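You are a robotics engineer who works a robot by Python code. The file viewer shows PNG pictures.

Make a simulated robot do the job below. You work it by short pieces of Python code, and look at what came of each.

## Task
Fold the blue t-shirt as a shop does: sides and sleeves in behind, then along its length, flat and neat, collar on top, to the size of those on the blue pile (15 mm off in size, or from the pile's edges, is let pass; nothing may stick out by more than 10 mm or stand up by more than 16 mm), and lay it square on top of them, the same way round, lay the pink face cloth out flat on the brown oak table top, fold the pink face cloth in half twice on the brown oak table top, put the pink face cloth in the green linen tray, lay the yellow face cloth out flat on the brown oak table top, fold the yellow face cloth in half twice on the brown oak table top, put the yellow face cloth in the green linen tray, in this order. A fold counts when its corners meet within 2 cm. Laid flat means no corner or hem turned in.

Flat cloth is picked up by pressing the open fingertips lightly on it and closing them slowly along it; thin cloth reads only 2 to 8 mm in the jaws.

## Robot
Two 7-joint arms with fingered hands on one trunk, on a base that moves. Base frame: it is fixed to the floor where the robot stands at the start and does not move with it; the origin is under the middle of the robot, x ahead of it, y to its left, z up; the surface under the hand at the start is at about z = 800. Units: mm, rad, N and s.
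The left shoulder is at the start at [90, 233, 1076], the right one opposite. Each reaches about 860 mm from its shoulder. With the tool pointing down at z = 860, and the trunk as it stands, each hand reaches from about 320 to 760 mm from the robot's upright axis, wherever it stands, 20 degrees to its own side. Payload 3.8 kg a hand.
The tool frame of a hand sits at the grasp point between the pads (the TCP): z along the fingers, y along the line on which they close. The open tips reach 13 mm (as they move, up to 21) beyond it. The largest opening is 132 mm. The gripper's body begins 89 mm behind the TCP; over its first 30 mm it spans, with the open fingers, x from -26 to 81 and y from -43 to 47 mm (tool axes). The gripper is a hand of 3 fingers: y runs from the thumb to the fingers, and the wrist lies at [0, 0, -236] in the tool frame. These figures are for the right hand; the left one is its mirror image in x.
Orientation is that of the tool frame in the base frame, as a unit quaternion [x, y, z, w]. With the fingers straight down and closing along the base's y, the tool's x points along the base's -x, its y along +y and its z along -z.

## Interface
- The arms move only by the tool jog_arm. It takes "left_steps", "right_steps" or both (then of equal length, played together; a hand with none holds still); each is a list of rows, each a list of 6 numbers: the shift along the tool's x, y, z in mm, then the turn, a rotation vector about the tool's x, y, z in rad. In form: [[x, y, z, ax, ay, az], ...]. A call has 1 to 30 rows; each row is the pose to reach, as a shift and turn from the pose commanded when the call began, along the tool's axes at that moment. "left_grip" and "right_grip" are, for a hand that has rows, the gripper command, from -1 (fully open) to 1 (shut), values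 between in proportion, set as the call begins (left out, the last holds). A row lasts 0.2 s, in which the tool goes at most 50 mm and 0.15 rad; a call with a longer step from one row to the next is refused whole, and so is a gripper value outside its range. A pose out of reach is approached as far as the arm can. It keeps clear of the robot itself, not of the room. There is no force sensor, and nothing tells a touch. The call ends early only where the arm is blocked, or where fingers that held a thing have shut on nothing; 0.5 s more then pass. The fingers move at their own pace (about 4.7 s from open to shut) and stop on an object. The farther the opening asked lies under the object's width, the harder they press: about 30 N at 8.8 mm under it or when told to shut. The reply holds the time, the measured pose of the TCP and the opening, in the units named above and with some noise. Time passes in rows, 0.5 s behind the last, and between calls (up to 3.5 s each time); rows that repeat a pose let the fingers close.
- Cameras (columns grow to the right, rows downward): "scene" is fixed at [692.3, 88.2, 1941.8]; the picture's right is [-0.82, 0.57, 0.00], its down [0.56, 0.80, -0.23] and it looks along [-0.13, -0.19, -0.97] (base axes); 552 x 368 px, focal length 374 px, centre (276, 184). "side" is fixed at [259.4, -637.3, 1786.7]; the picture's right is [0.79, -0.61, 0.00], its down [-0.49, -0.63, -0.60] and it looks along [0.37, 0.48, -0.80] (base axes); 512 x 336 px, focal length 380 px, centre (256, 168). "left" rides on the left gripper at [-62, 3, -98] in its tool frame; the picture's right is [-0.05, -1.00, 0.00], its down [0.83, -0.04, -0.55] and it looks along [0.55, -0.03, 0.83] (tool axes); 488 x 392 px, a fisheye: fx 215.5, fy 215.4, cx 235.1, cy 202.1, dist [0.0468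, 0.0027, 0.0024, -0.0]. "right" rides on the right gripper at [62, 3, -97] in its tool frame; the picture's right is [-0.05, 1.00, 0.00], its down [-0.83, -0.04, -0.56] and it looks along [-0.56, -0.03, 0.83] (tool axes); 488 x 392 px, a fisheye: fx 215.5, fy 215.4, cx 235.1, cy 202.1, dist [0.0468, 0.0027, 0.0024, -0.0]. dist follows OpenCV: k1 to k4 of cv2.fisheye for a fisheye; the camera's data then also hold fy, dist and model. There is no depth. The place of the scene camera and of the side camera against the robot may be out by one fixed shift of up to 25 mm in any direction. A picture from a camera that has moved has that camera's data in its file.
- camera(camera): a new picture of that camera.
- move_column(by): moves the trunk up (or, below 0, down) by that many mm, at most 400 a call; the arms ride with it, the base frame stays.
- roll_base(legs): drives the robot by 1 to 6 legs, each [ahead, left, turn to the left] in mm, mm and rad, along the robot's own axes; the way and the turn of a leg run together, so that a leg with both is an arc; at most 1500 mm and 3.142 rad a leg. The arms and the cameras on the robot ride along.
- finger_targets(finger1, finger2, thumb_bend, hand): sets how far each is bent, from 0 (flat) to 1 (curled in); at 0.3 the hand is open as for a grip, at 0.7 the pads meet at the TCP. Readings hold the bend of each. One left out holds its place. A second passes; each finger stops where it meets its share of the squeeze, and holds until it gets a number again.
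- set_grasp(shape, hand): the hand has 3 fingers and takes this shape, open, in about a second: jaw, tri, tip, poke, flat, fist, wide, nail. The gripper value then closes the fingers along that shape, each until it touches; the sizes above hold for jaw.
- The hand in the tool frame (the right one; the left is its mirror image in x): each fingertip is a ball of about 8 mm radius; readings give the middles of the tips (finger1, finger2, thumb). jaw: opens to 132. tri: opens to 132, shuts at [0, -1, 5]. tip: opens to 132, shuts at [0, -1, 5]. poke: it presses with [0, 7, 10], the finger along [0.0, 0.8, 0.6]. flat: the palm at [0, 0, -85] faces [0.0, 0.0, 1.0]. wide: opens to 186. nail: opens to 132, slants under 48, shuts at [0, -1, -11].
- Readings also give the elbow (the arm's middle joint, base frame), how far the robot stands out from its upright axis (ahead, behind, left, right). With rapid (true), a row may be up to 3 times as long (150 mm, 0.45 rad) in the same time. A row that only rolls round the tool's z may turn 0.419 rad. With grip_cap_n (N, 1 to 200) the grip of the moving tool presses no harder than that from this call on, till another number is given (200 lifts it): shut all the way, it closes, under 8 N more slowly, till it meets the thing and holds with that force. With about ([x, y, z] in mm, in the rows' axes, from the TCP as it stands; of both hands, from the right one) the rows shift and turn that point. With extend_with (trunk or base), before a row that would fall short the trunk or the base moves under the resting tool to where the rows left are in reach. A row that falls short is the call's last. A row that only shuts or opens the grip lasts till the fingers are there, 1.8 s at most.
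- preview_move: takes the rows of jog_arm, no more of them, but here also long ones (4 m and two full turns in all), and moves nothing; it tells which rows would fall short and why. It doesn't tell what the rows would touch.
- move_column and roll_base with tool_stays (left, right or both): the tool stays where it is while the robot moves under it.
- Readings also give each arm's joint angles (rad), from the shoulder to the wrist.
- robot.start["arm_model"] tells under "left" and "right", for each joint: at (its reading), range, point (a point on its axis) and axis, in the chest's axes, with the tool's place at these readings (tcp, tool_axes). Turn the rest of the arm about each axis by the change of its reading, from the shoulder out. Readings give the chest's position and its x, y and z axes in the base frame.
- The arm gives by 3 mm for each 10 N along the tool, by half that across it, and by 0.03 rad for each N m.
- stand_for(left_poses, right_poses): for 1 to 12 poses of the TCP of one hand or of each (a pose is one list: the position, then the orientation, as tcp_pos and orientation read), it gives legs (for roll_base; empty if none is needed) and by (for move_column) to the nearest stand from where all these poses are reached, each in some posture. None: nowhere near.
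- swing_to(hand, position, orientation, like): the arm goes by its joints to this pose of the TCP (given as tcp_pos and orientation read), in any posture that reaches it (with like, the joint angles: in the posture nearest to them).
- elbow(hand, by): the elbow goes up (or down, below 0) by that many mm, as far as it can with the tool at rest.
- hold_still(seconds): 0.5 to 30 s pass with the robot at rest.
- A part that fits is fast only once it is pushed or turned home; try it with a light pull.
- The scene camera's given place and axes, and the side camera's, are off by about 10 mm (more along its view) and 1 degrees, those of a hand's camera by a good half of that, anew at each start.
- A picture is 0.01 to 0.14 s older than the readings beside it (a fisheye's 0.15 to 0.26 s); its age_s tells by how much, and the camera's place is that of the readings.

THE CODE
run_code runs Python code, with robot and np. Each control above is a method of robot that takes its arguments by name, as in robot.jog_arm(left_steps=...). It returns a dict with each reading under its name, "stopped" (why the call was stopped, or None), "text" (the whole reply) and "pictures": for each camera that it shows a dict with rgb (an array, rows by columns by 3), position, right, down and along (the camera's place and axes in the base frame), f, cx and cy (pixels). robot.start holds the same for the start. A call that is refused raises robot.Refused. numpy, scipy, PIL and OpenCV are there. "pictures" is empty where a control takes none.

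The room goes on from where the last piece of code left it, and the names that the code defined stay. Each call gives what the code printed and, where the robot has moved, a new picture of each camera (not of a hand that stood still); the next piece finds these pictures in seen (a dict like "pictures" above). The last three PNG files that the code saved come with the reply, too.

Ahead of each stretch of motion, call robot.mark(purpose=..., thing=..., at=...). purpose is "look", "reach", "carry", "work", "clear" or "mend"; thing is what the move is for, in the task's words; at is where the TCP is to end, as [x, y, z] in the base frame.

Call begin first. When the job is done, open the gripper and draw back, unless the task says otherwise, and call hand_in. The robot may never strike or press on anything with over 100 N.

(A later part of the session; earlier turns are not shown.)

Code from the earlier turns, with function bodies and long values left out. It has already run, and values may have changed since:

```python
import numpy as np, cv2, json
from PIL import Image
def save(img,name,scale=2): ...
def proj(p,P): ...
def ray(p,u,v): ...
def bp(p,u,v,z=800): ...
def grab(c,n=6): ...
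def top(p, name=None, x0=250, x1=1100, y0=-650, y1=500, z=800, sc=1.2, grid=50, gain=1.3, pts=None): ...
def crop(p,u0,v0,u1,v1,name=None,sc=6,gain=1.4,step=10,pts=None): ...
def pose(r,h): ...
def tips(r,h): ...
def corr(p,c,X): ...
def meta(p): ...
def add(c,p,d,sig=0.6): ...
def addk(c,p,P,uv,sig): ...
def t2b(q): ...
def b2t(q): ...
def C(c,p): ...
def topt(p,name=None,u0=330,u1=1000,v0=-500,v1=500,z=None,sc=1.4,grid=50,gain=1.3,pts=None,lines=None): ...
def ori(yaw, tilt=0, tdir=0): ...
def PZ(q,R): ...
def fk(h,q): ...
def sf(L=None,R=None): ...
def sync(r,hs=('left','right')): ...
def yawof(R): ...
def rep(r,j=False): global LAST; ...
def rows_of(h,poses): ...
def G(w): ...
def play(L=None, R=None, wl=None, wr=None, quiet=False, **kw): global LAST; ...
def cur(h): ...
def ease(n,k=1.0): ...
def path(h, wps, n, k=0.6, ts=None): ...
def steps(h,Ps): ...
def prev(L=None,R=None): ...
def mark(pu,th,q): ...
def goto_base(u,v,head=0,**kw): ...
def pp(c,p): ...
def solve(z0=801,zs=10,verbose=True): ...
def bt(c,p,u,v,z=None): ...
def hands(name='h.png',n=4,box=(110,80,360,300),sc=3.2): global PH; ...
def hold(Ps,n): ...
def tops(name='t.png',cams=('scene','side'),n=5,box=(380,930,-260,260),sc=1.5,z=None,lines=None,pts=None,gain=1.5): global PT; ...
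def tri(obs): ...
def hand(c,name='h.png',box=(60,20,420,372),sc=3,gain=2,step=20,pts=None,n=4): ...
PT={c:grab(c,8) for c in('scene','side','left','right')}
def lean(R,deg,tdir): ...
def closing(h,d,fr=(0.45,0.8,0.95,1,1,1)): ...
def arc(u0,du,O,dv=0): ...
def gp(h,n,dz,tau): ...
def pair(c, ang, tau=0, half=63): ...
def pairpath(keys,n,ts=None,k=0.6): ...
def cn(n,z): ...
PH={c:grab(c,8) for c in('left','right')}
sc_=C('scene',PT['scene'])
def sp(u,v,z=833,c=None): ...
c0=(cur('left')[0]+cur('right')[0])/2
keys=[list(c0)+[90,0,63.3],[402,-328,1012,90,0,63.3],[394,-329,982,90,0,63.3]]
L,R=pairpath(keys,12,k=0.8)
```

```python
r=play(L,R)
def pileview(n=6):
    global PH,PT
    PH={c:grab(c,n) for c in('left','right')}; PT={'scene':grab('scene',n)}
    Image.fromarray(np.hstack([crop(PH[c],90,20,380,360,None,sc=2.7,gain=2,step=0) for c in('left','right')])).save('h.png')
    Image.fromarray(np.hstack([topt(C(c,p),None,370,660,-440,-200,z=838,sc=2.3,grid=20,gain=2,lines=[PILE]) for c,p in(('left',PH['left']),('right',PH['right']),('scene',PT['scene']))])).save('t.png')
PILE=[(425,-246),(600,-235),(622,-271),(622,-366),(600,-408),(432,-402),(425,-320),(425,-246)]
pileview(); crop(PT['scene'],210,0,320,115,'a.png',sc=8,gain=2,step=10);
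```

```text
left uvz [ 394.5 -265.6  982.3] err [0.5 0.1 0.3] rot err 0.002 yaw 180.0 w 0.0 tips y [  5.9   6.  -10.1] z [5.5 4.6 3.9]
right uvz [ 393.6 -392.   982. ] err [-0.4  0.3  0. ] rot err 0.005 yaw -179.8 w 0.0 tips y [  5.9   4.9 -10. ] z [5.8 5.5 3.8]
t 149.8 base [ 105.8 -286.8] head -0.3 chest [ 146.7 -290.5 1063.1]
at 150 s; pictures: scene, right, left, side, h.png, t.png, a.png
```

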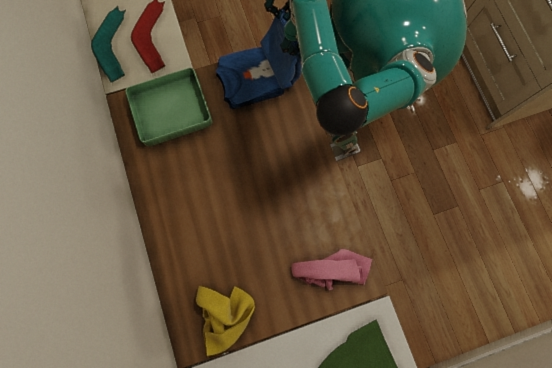

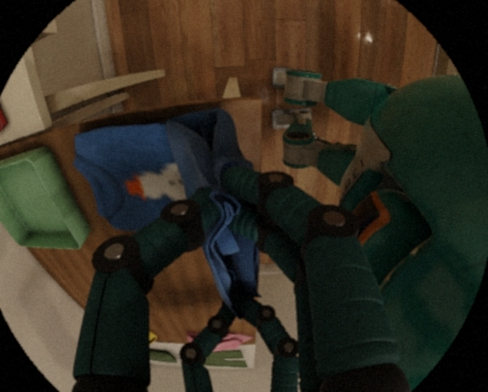

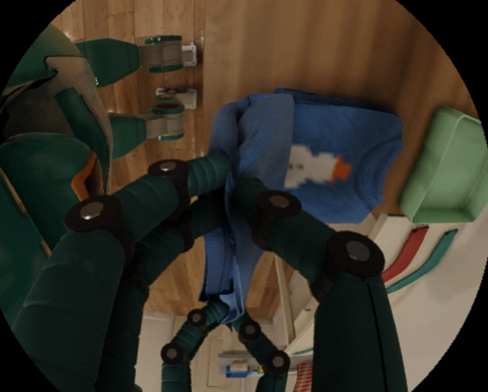

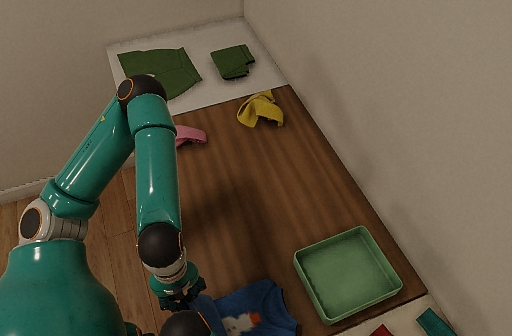

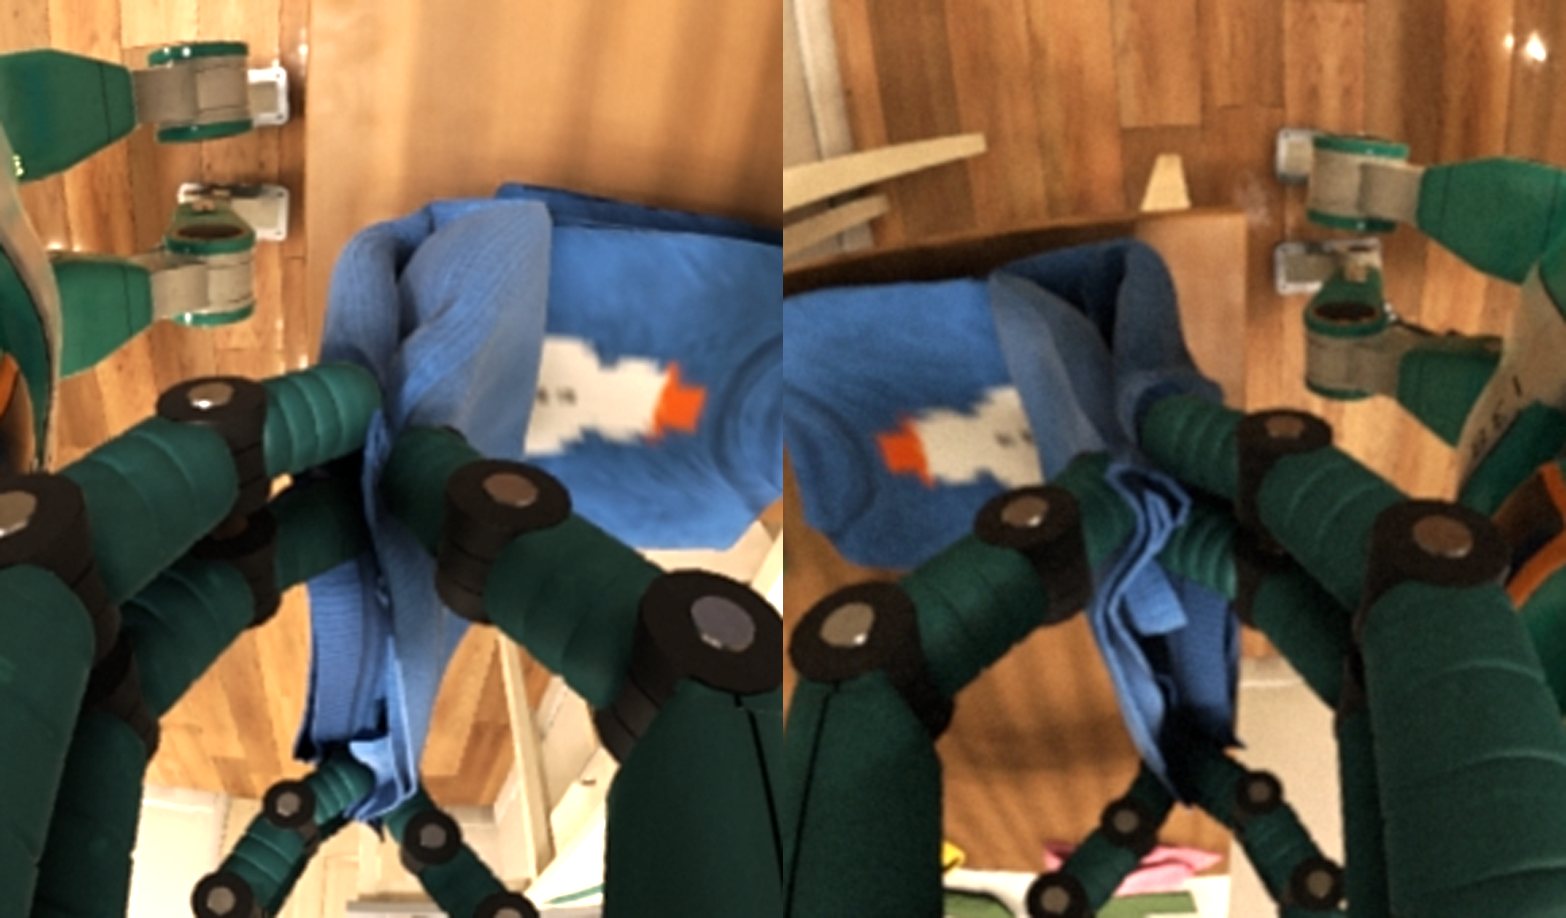

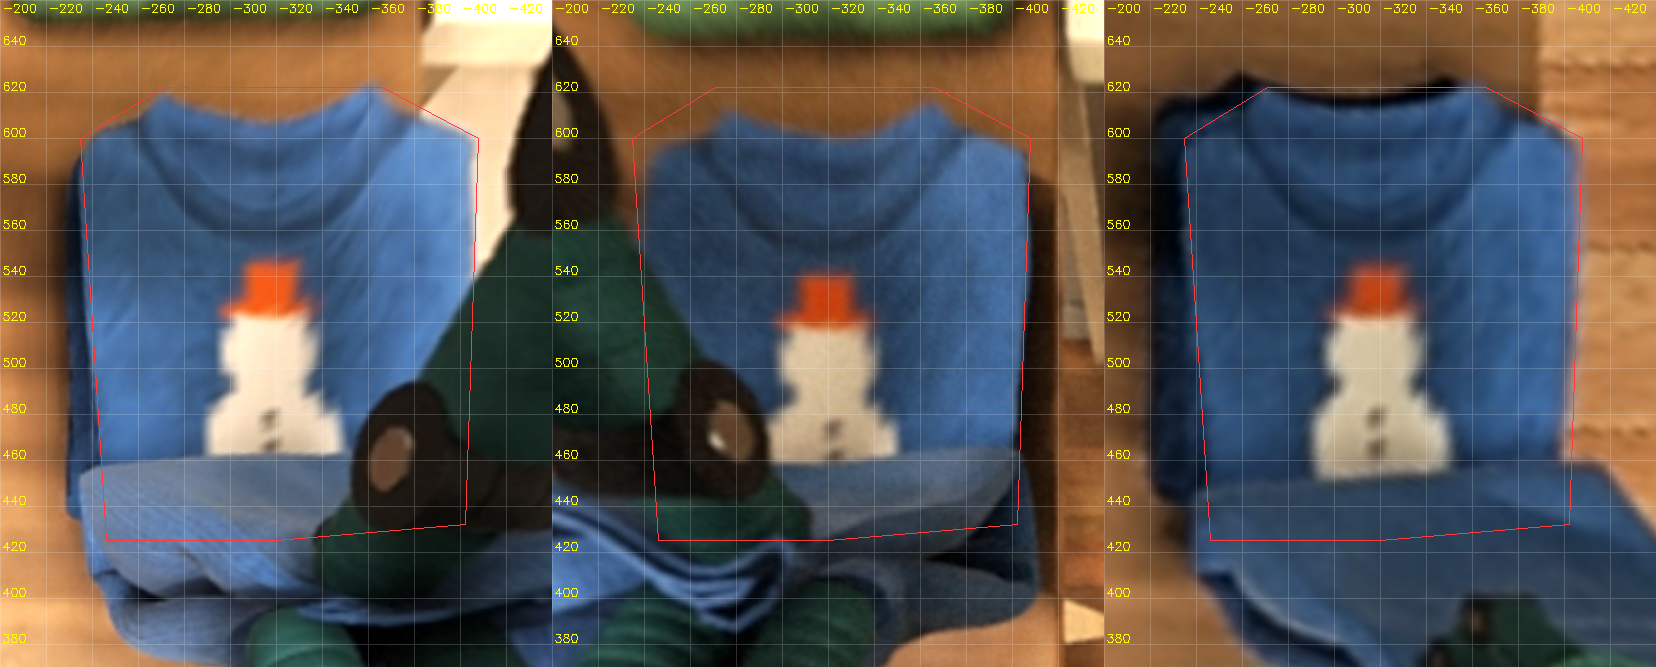

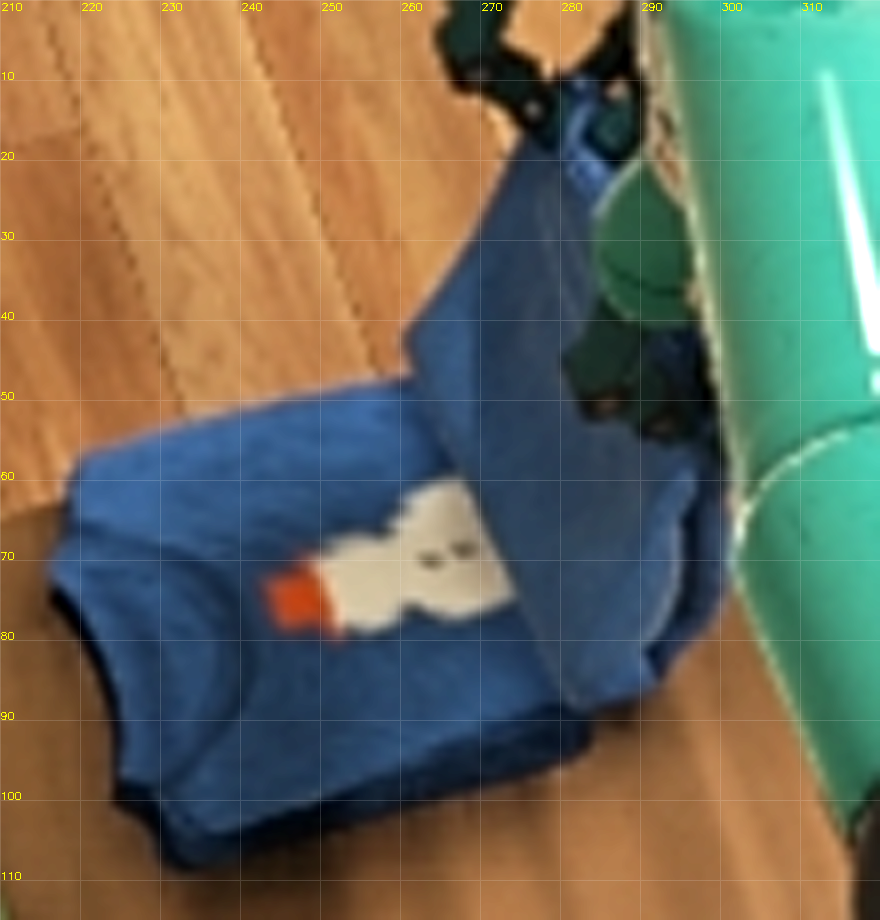

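```python
keys=[[394,-329,982,90,0,63.3],[435,-328,978,90,0,63.3],[490,-326,957,90,5,63.3],[532,-324,925,90,10,63.3]]
L,R=pairpath(keys,12,k=0.6); r=play(L,R)
pileview(); crop(PT['scene'],200,0,320,115,'a.png',sc=8,gain=2,step=10);
```

```text
left uvz [ 532.1 -260.8  924.4] err [ 0.1 -0.1 -0.6] rot err 0.003 yaw 179.9 w 0.0 tips y [  5.9   6.  -10.1] z [5.5 4.6 3.9]
right uvz [ 532.1 -387.4  924.2] err [ 0.1 -0.1 -0.8] rot err 0.004 yaw -179.9 w 0.0 tips y [  5.9   4.9 -10. ] z [5.8 5.5 3.8]
t 152.9 base [ 105.8 -286.8] head -0.3 chest [ 145.4 -290.5 1067.7]
at 153 s; pictures: scene, right, left, side, h.png, t.png, a.png
```

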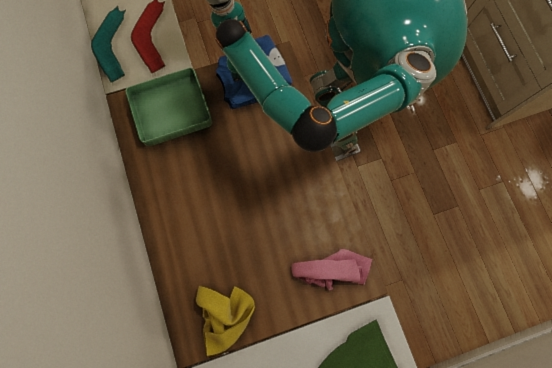

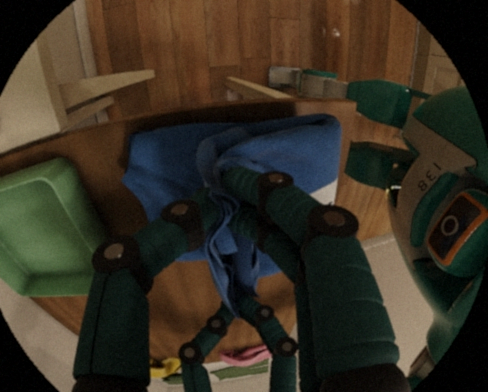

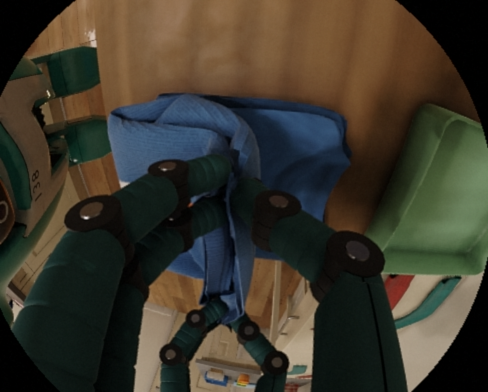

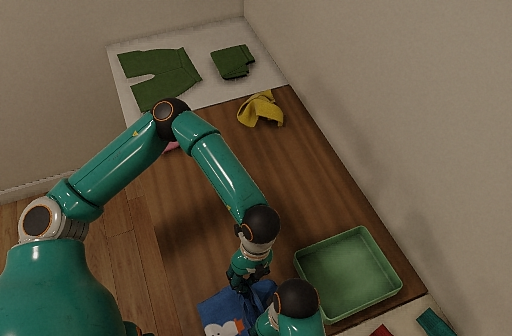

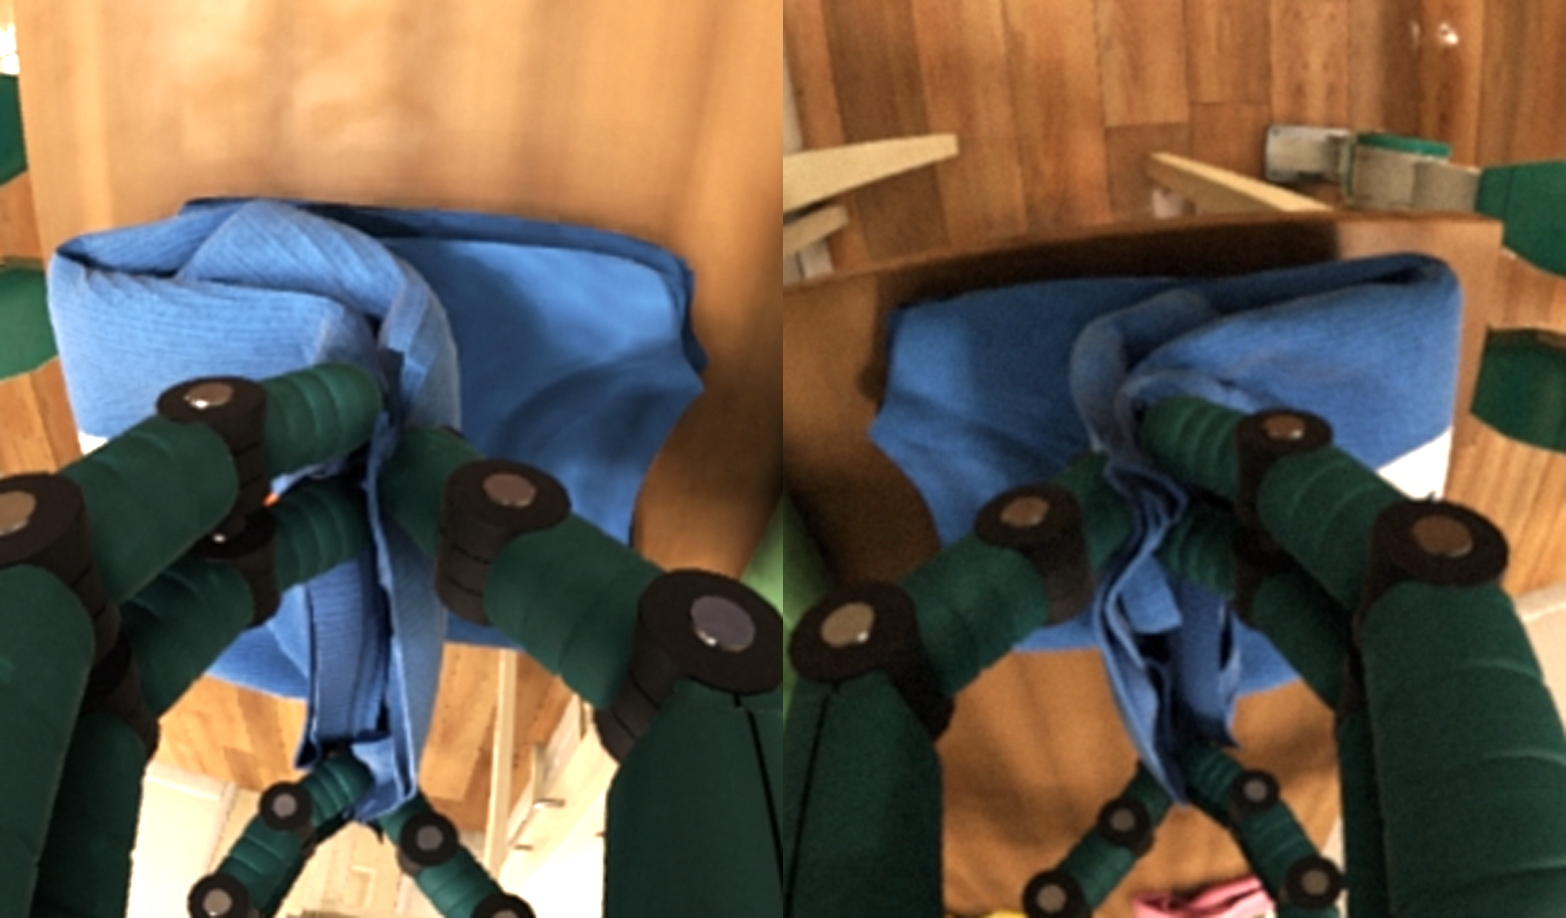

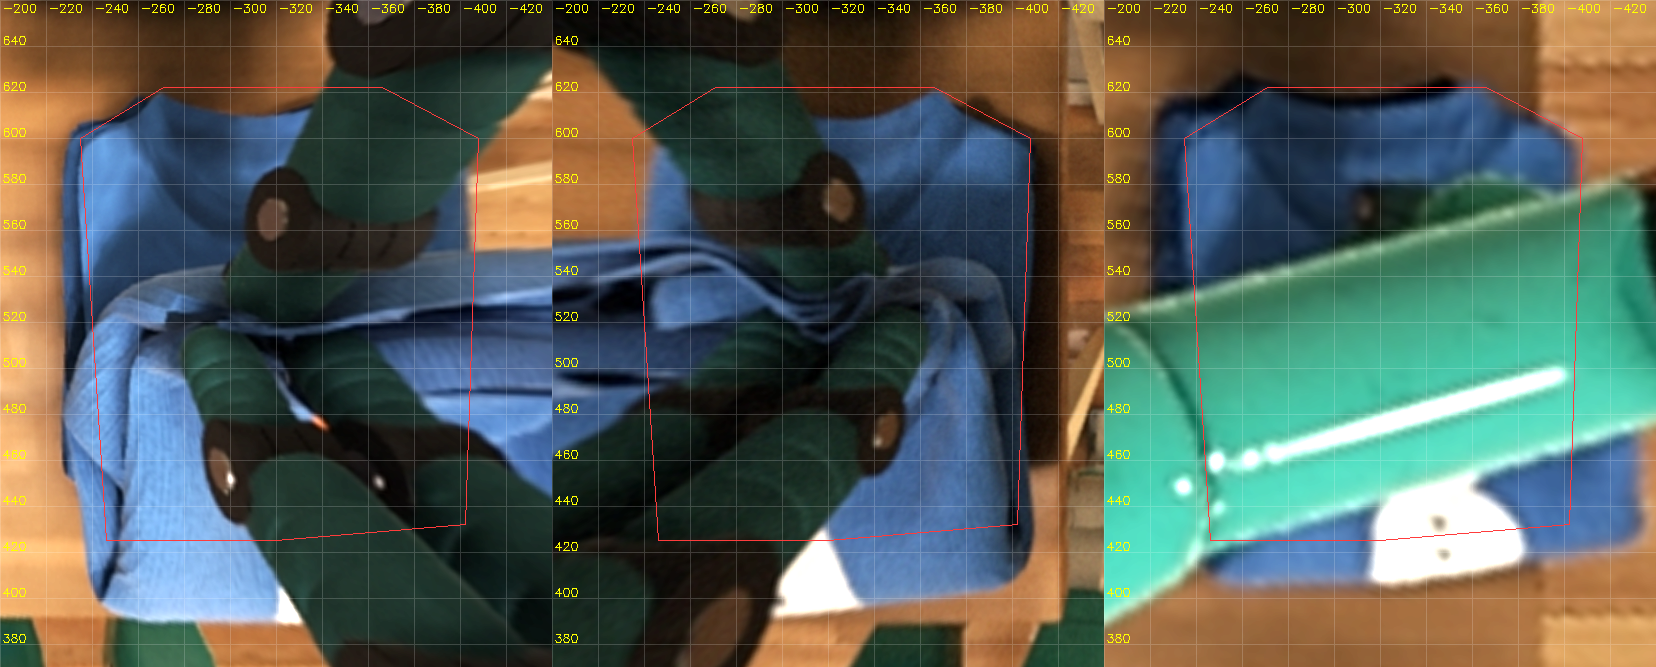

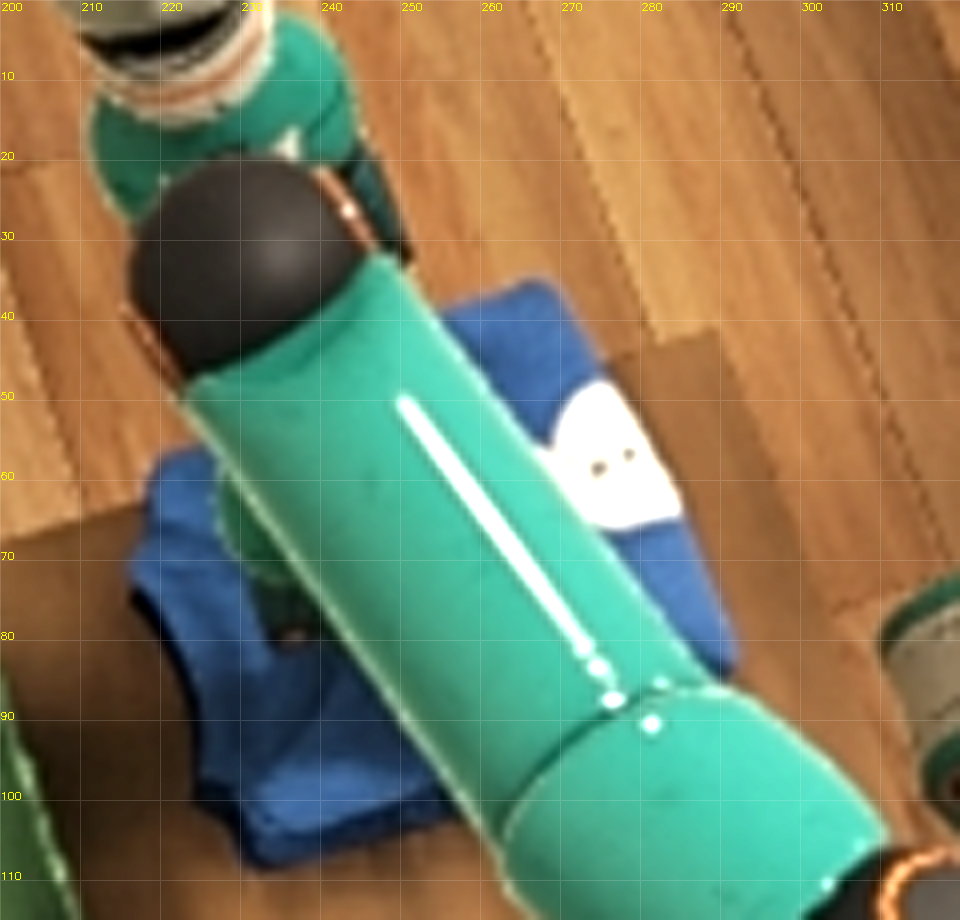

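```python
keys=[[532,-324,925,90,10,63.3],[563,-323,895,90,15,63.3],[580,-323,866,90,20,63.3]]
L,R=pairpath(keys,8,k=0.6); r=play(L,R)
pileview(); crop(grab('side',6),180,250,320,336,'a.png',sc=8,gain=2,step=10);
```

```text
left uvz [ 580.3 -259.5  866.5] err [0.3 0.2 0.5] rot err 0.005 yaw 179.8 w 0.0 tips y [  5.9   6.  -10.1] z [5.5 4.6 3.9]
right uvz [ 579.3 -385.6  865.8] err [-0.7  0.7 -0.2] rot err 0.002 yaw -179.9 w 0.0 tips y [  5.9   4.9 -10. ] z [5.8 5.5 3.8]
t 154.9 base [ 105.8 -286.8] head -0.3 chest [ 145.2 -290.4 1067.8]
at 155 s; pictures: scene, right, left, side, h.png, t.png, a.png
```

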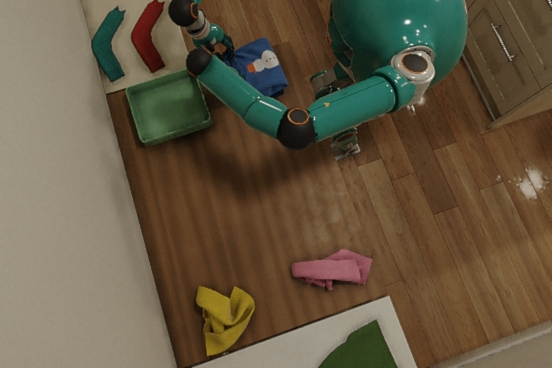

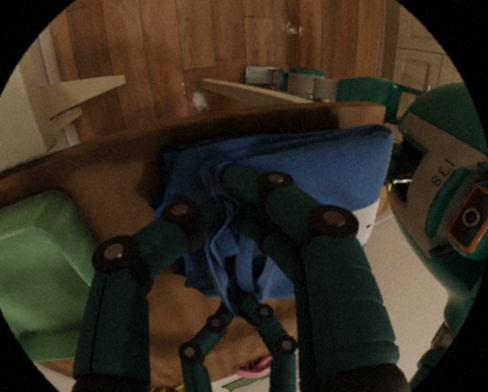

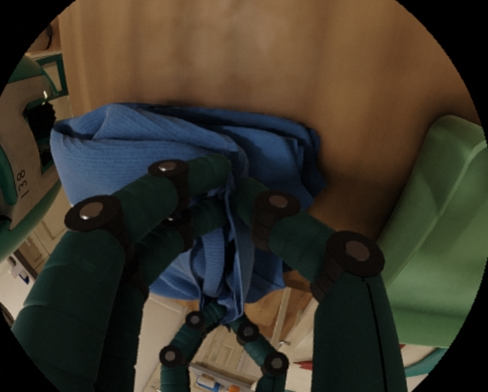

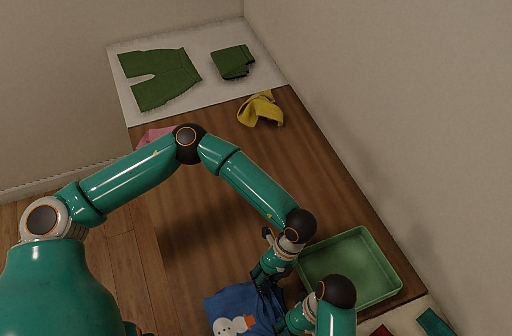

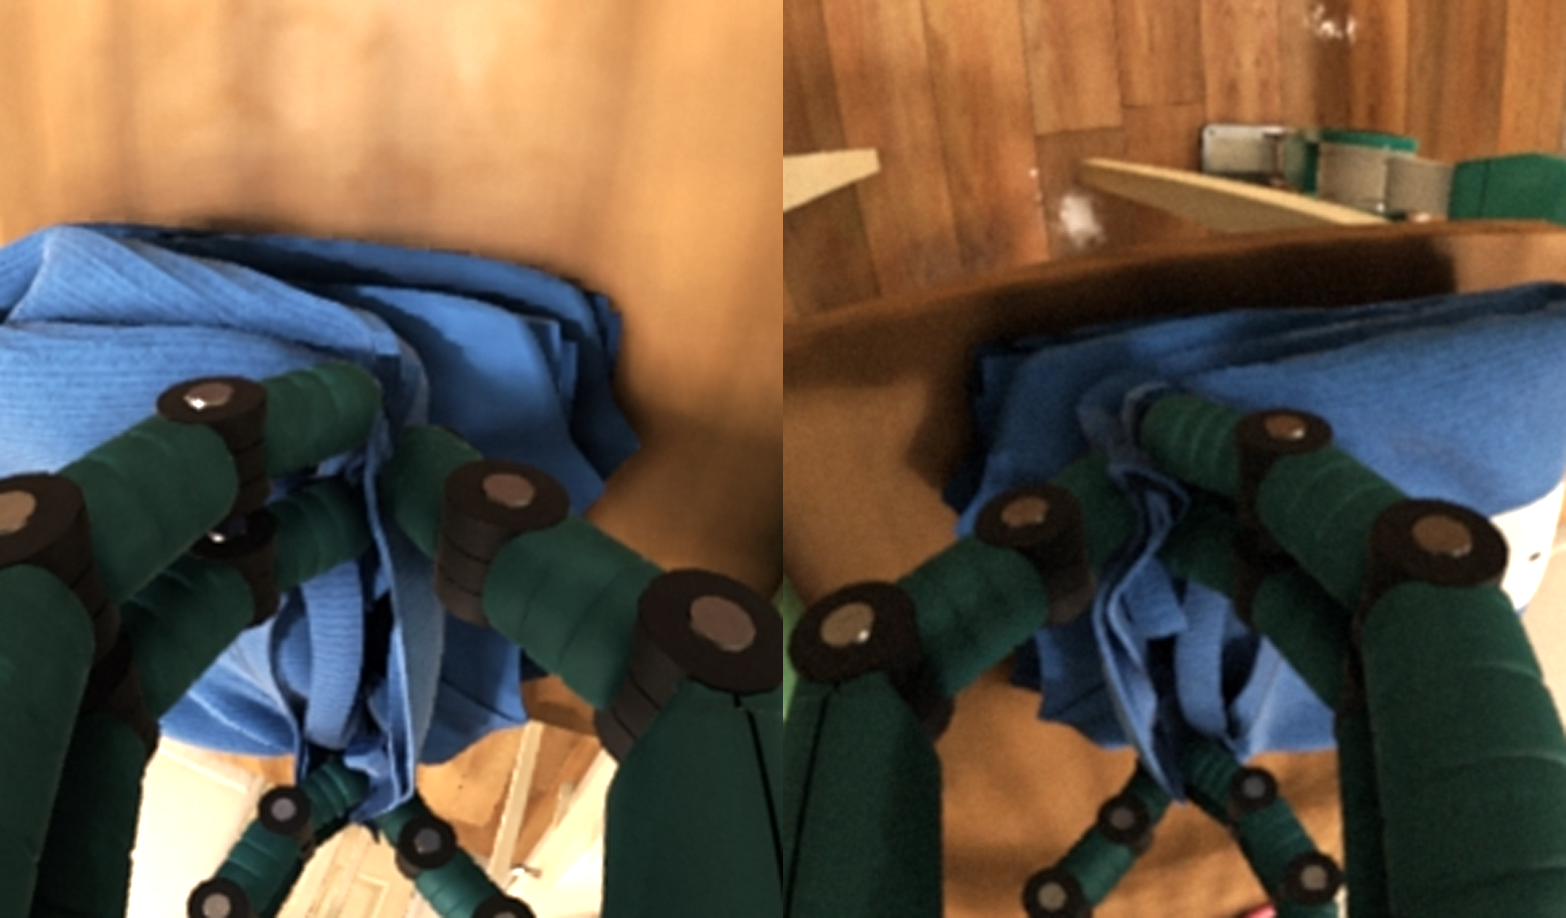

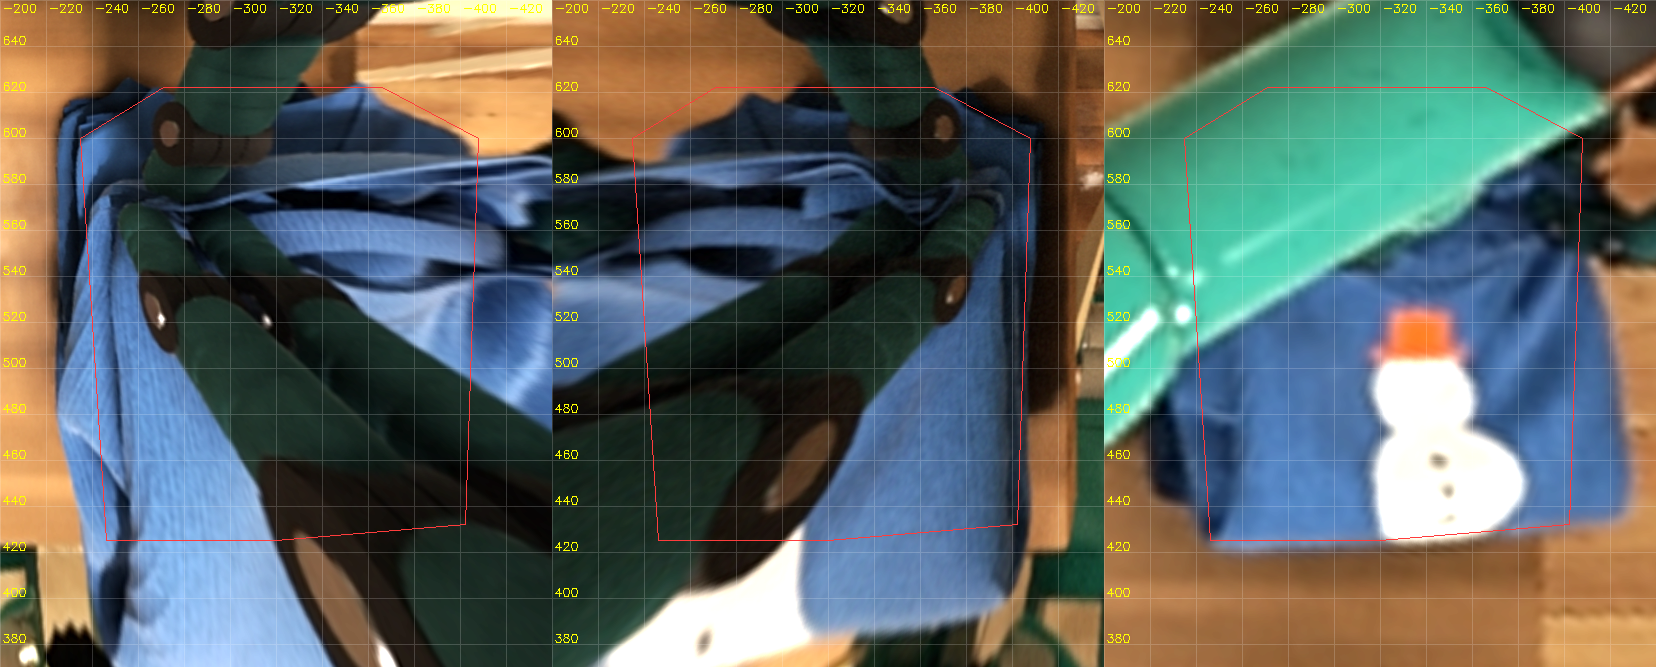

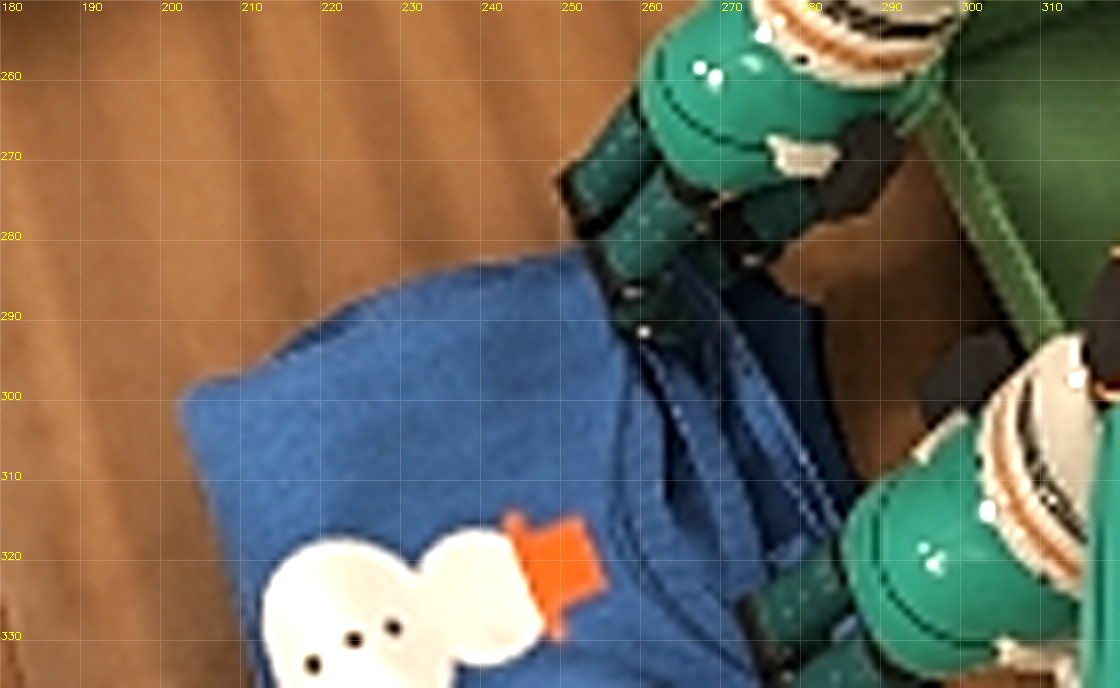

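```python
PT['side']=grab('side',8); sc_=C('scene',PT['scene'])
print('hat',b2t(tri([('scene',PT['scene'],sp(514,-337,838)),('side',PT['side'],(250,321))])))
print('b1',b2t(tri([('scene',PT['scene'],sp(459.5,-345.5,838)),('side',PT['side'],(229.2,328.5))])))
print('b3',b2t(tri([('scene',PT['scene'],sp(434,-350,838)),('side',PT['side'],(219.2,333))])))
print('L corner',b2t(tri([('scene',PT['scene'],sp(422,-250,838)),('side',PT['side'],(202.5,300.5)),('left',PH['left'],(51,127))])))
print('R corner',b2t(tri([('scene',PT['scene'],sp(436,-427,838)),('right',PH['right'],(391,131))])))
crop(PH['left'],30,80,340,330,'a.png',sc=4.5,gain=2,step=10); crop(PH['right'],130,100,420,330,'b.png',sc=4.5,gain=2.6,step=10);
```

```text
hat [ 517.9 -326.3  857.7]
b1 [ 466.8 -327.5  870.2]
b3 [ 442.7 -329.4  874.3]
L corner [ 427.7 -238.6  862. ]
R corner [ 441.5 -410.9  860.9]
at 155 s; pictures: a.png, b.png
```

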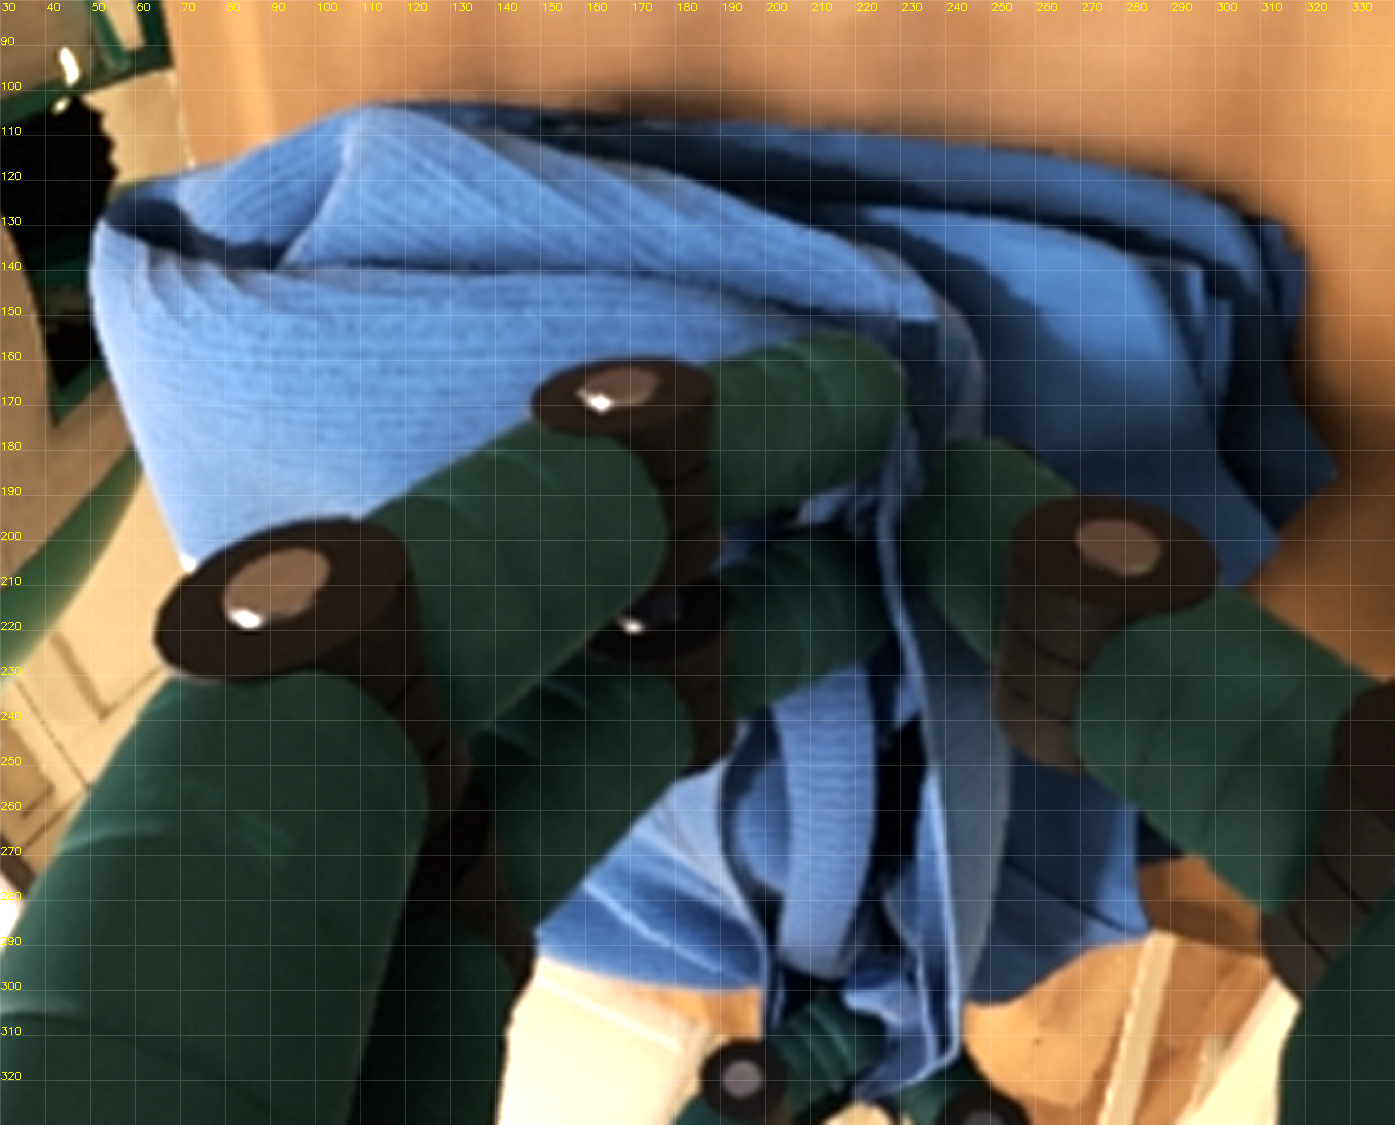

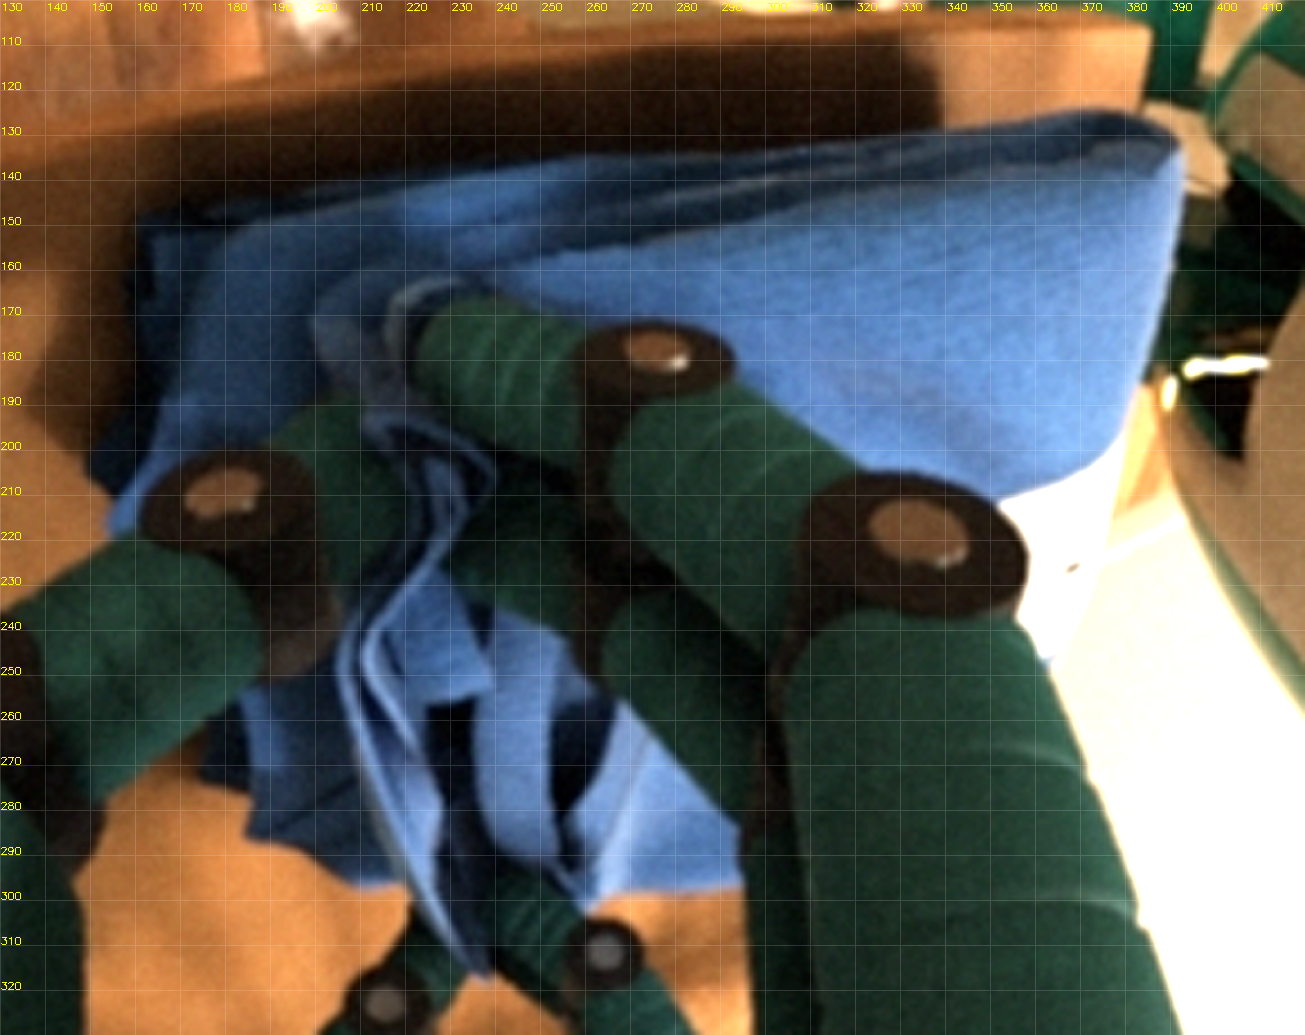

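```python
mark('clear','blue t-shirt',[588,-322,870])
keys=[[580,-323,866,90,20,63.3],[588,-322.5,869,90,8,63.3]]
L,R=pairpath(keys,7,k=0.2); r=play(hold(L,1),hold(R,1),wl=42,wr=42)
pileview(); crop(grab('side',6),180,250,320,336,'a.png',sc=8,gain=2,step=10);
Image.fromarray(np.hstack([crop(PH[c],130,100,340,340,None,sc=3.8,gain=2.4,step=0) for c in('left','right')])).save('h.png')
```

```text
left uvz [ 588.  -258.4  869.2] err [-0.   0.8  0.2] rot err 0.006 yaw -179.8 w 42.2 tips y [ 29.1  29.3 -30. ] z [5.6 4.8 5.2]
right uvz [ 588.2 -386.   869.1] err [ 0.2 -0.2  0.1] rot err 0.003 yaw -179.9 w 42.8 tips y [ 29.2  29.1 -29.4] z [4.9 5.2 4.1]
t 156.5 base [ 105.8 -286.8] head -0.3 chest [ 145.5 -290.3 1066.4]
at 157 s; pictures: scene, right, left, side, t.png, a.png, h.png
```

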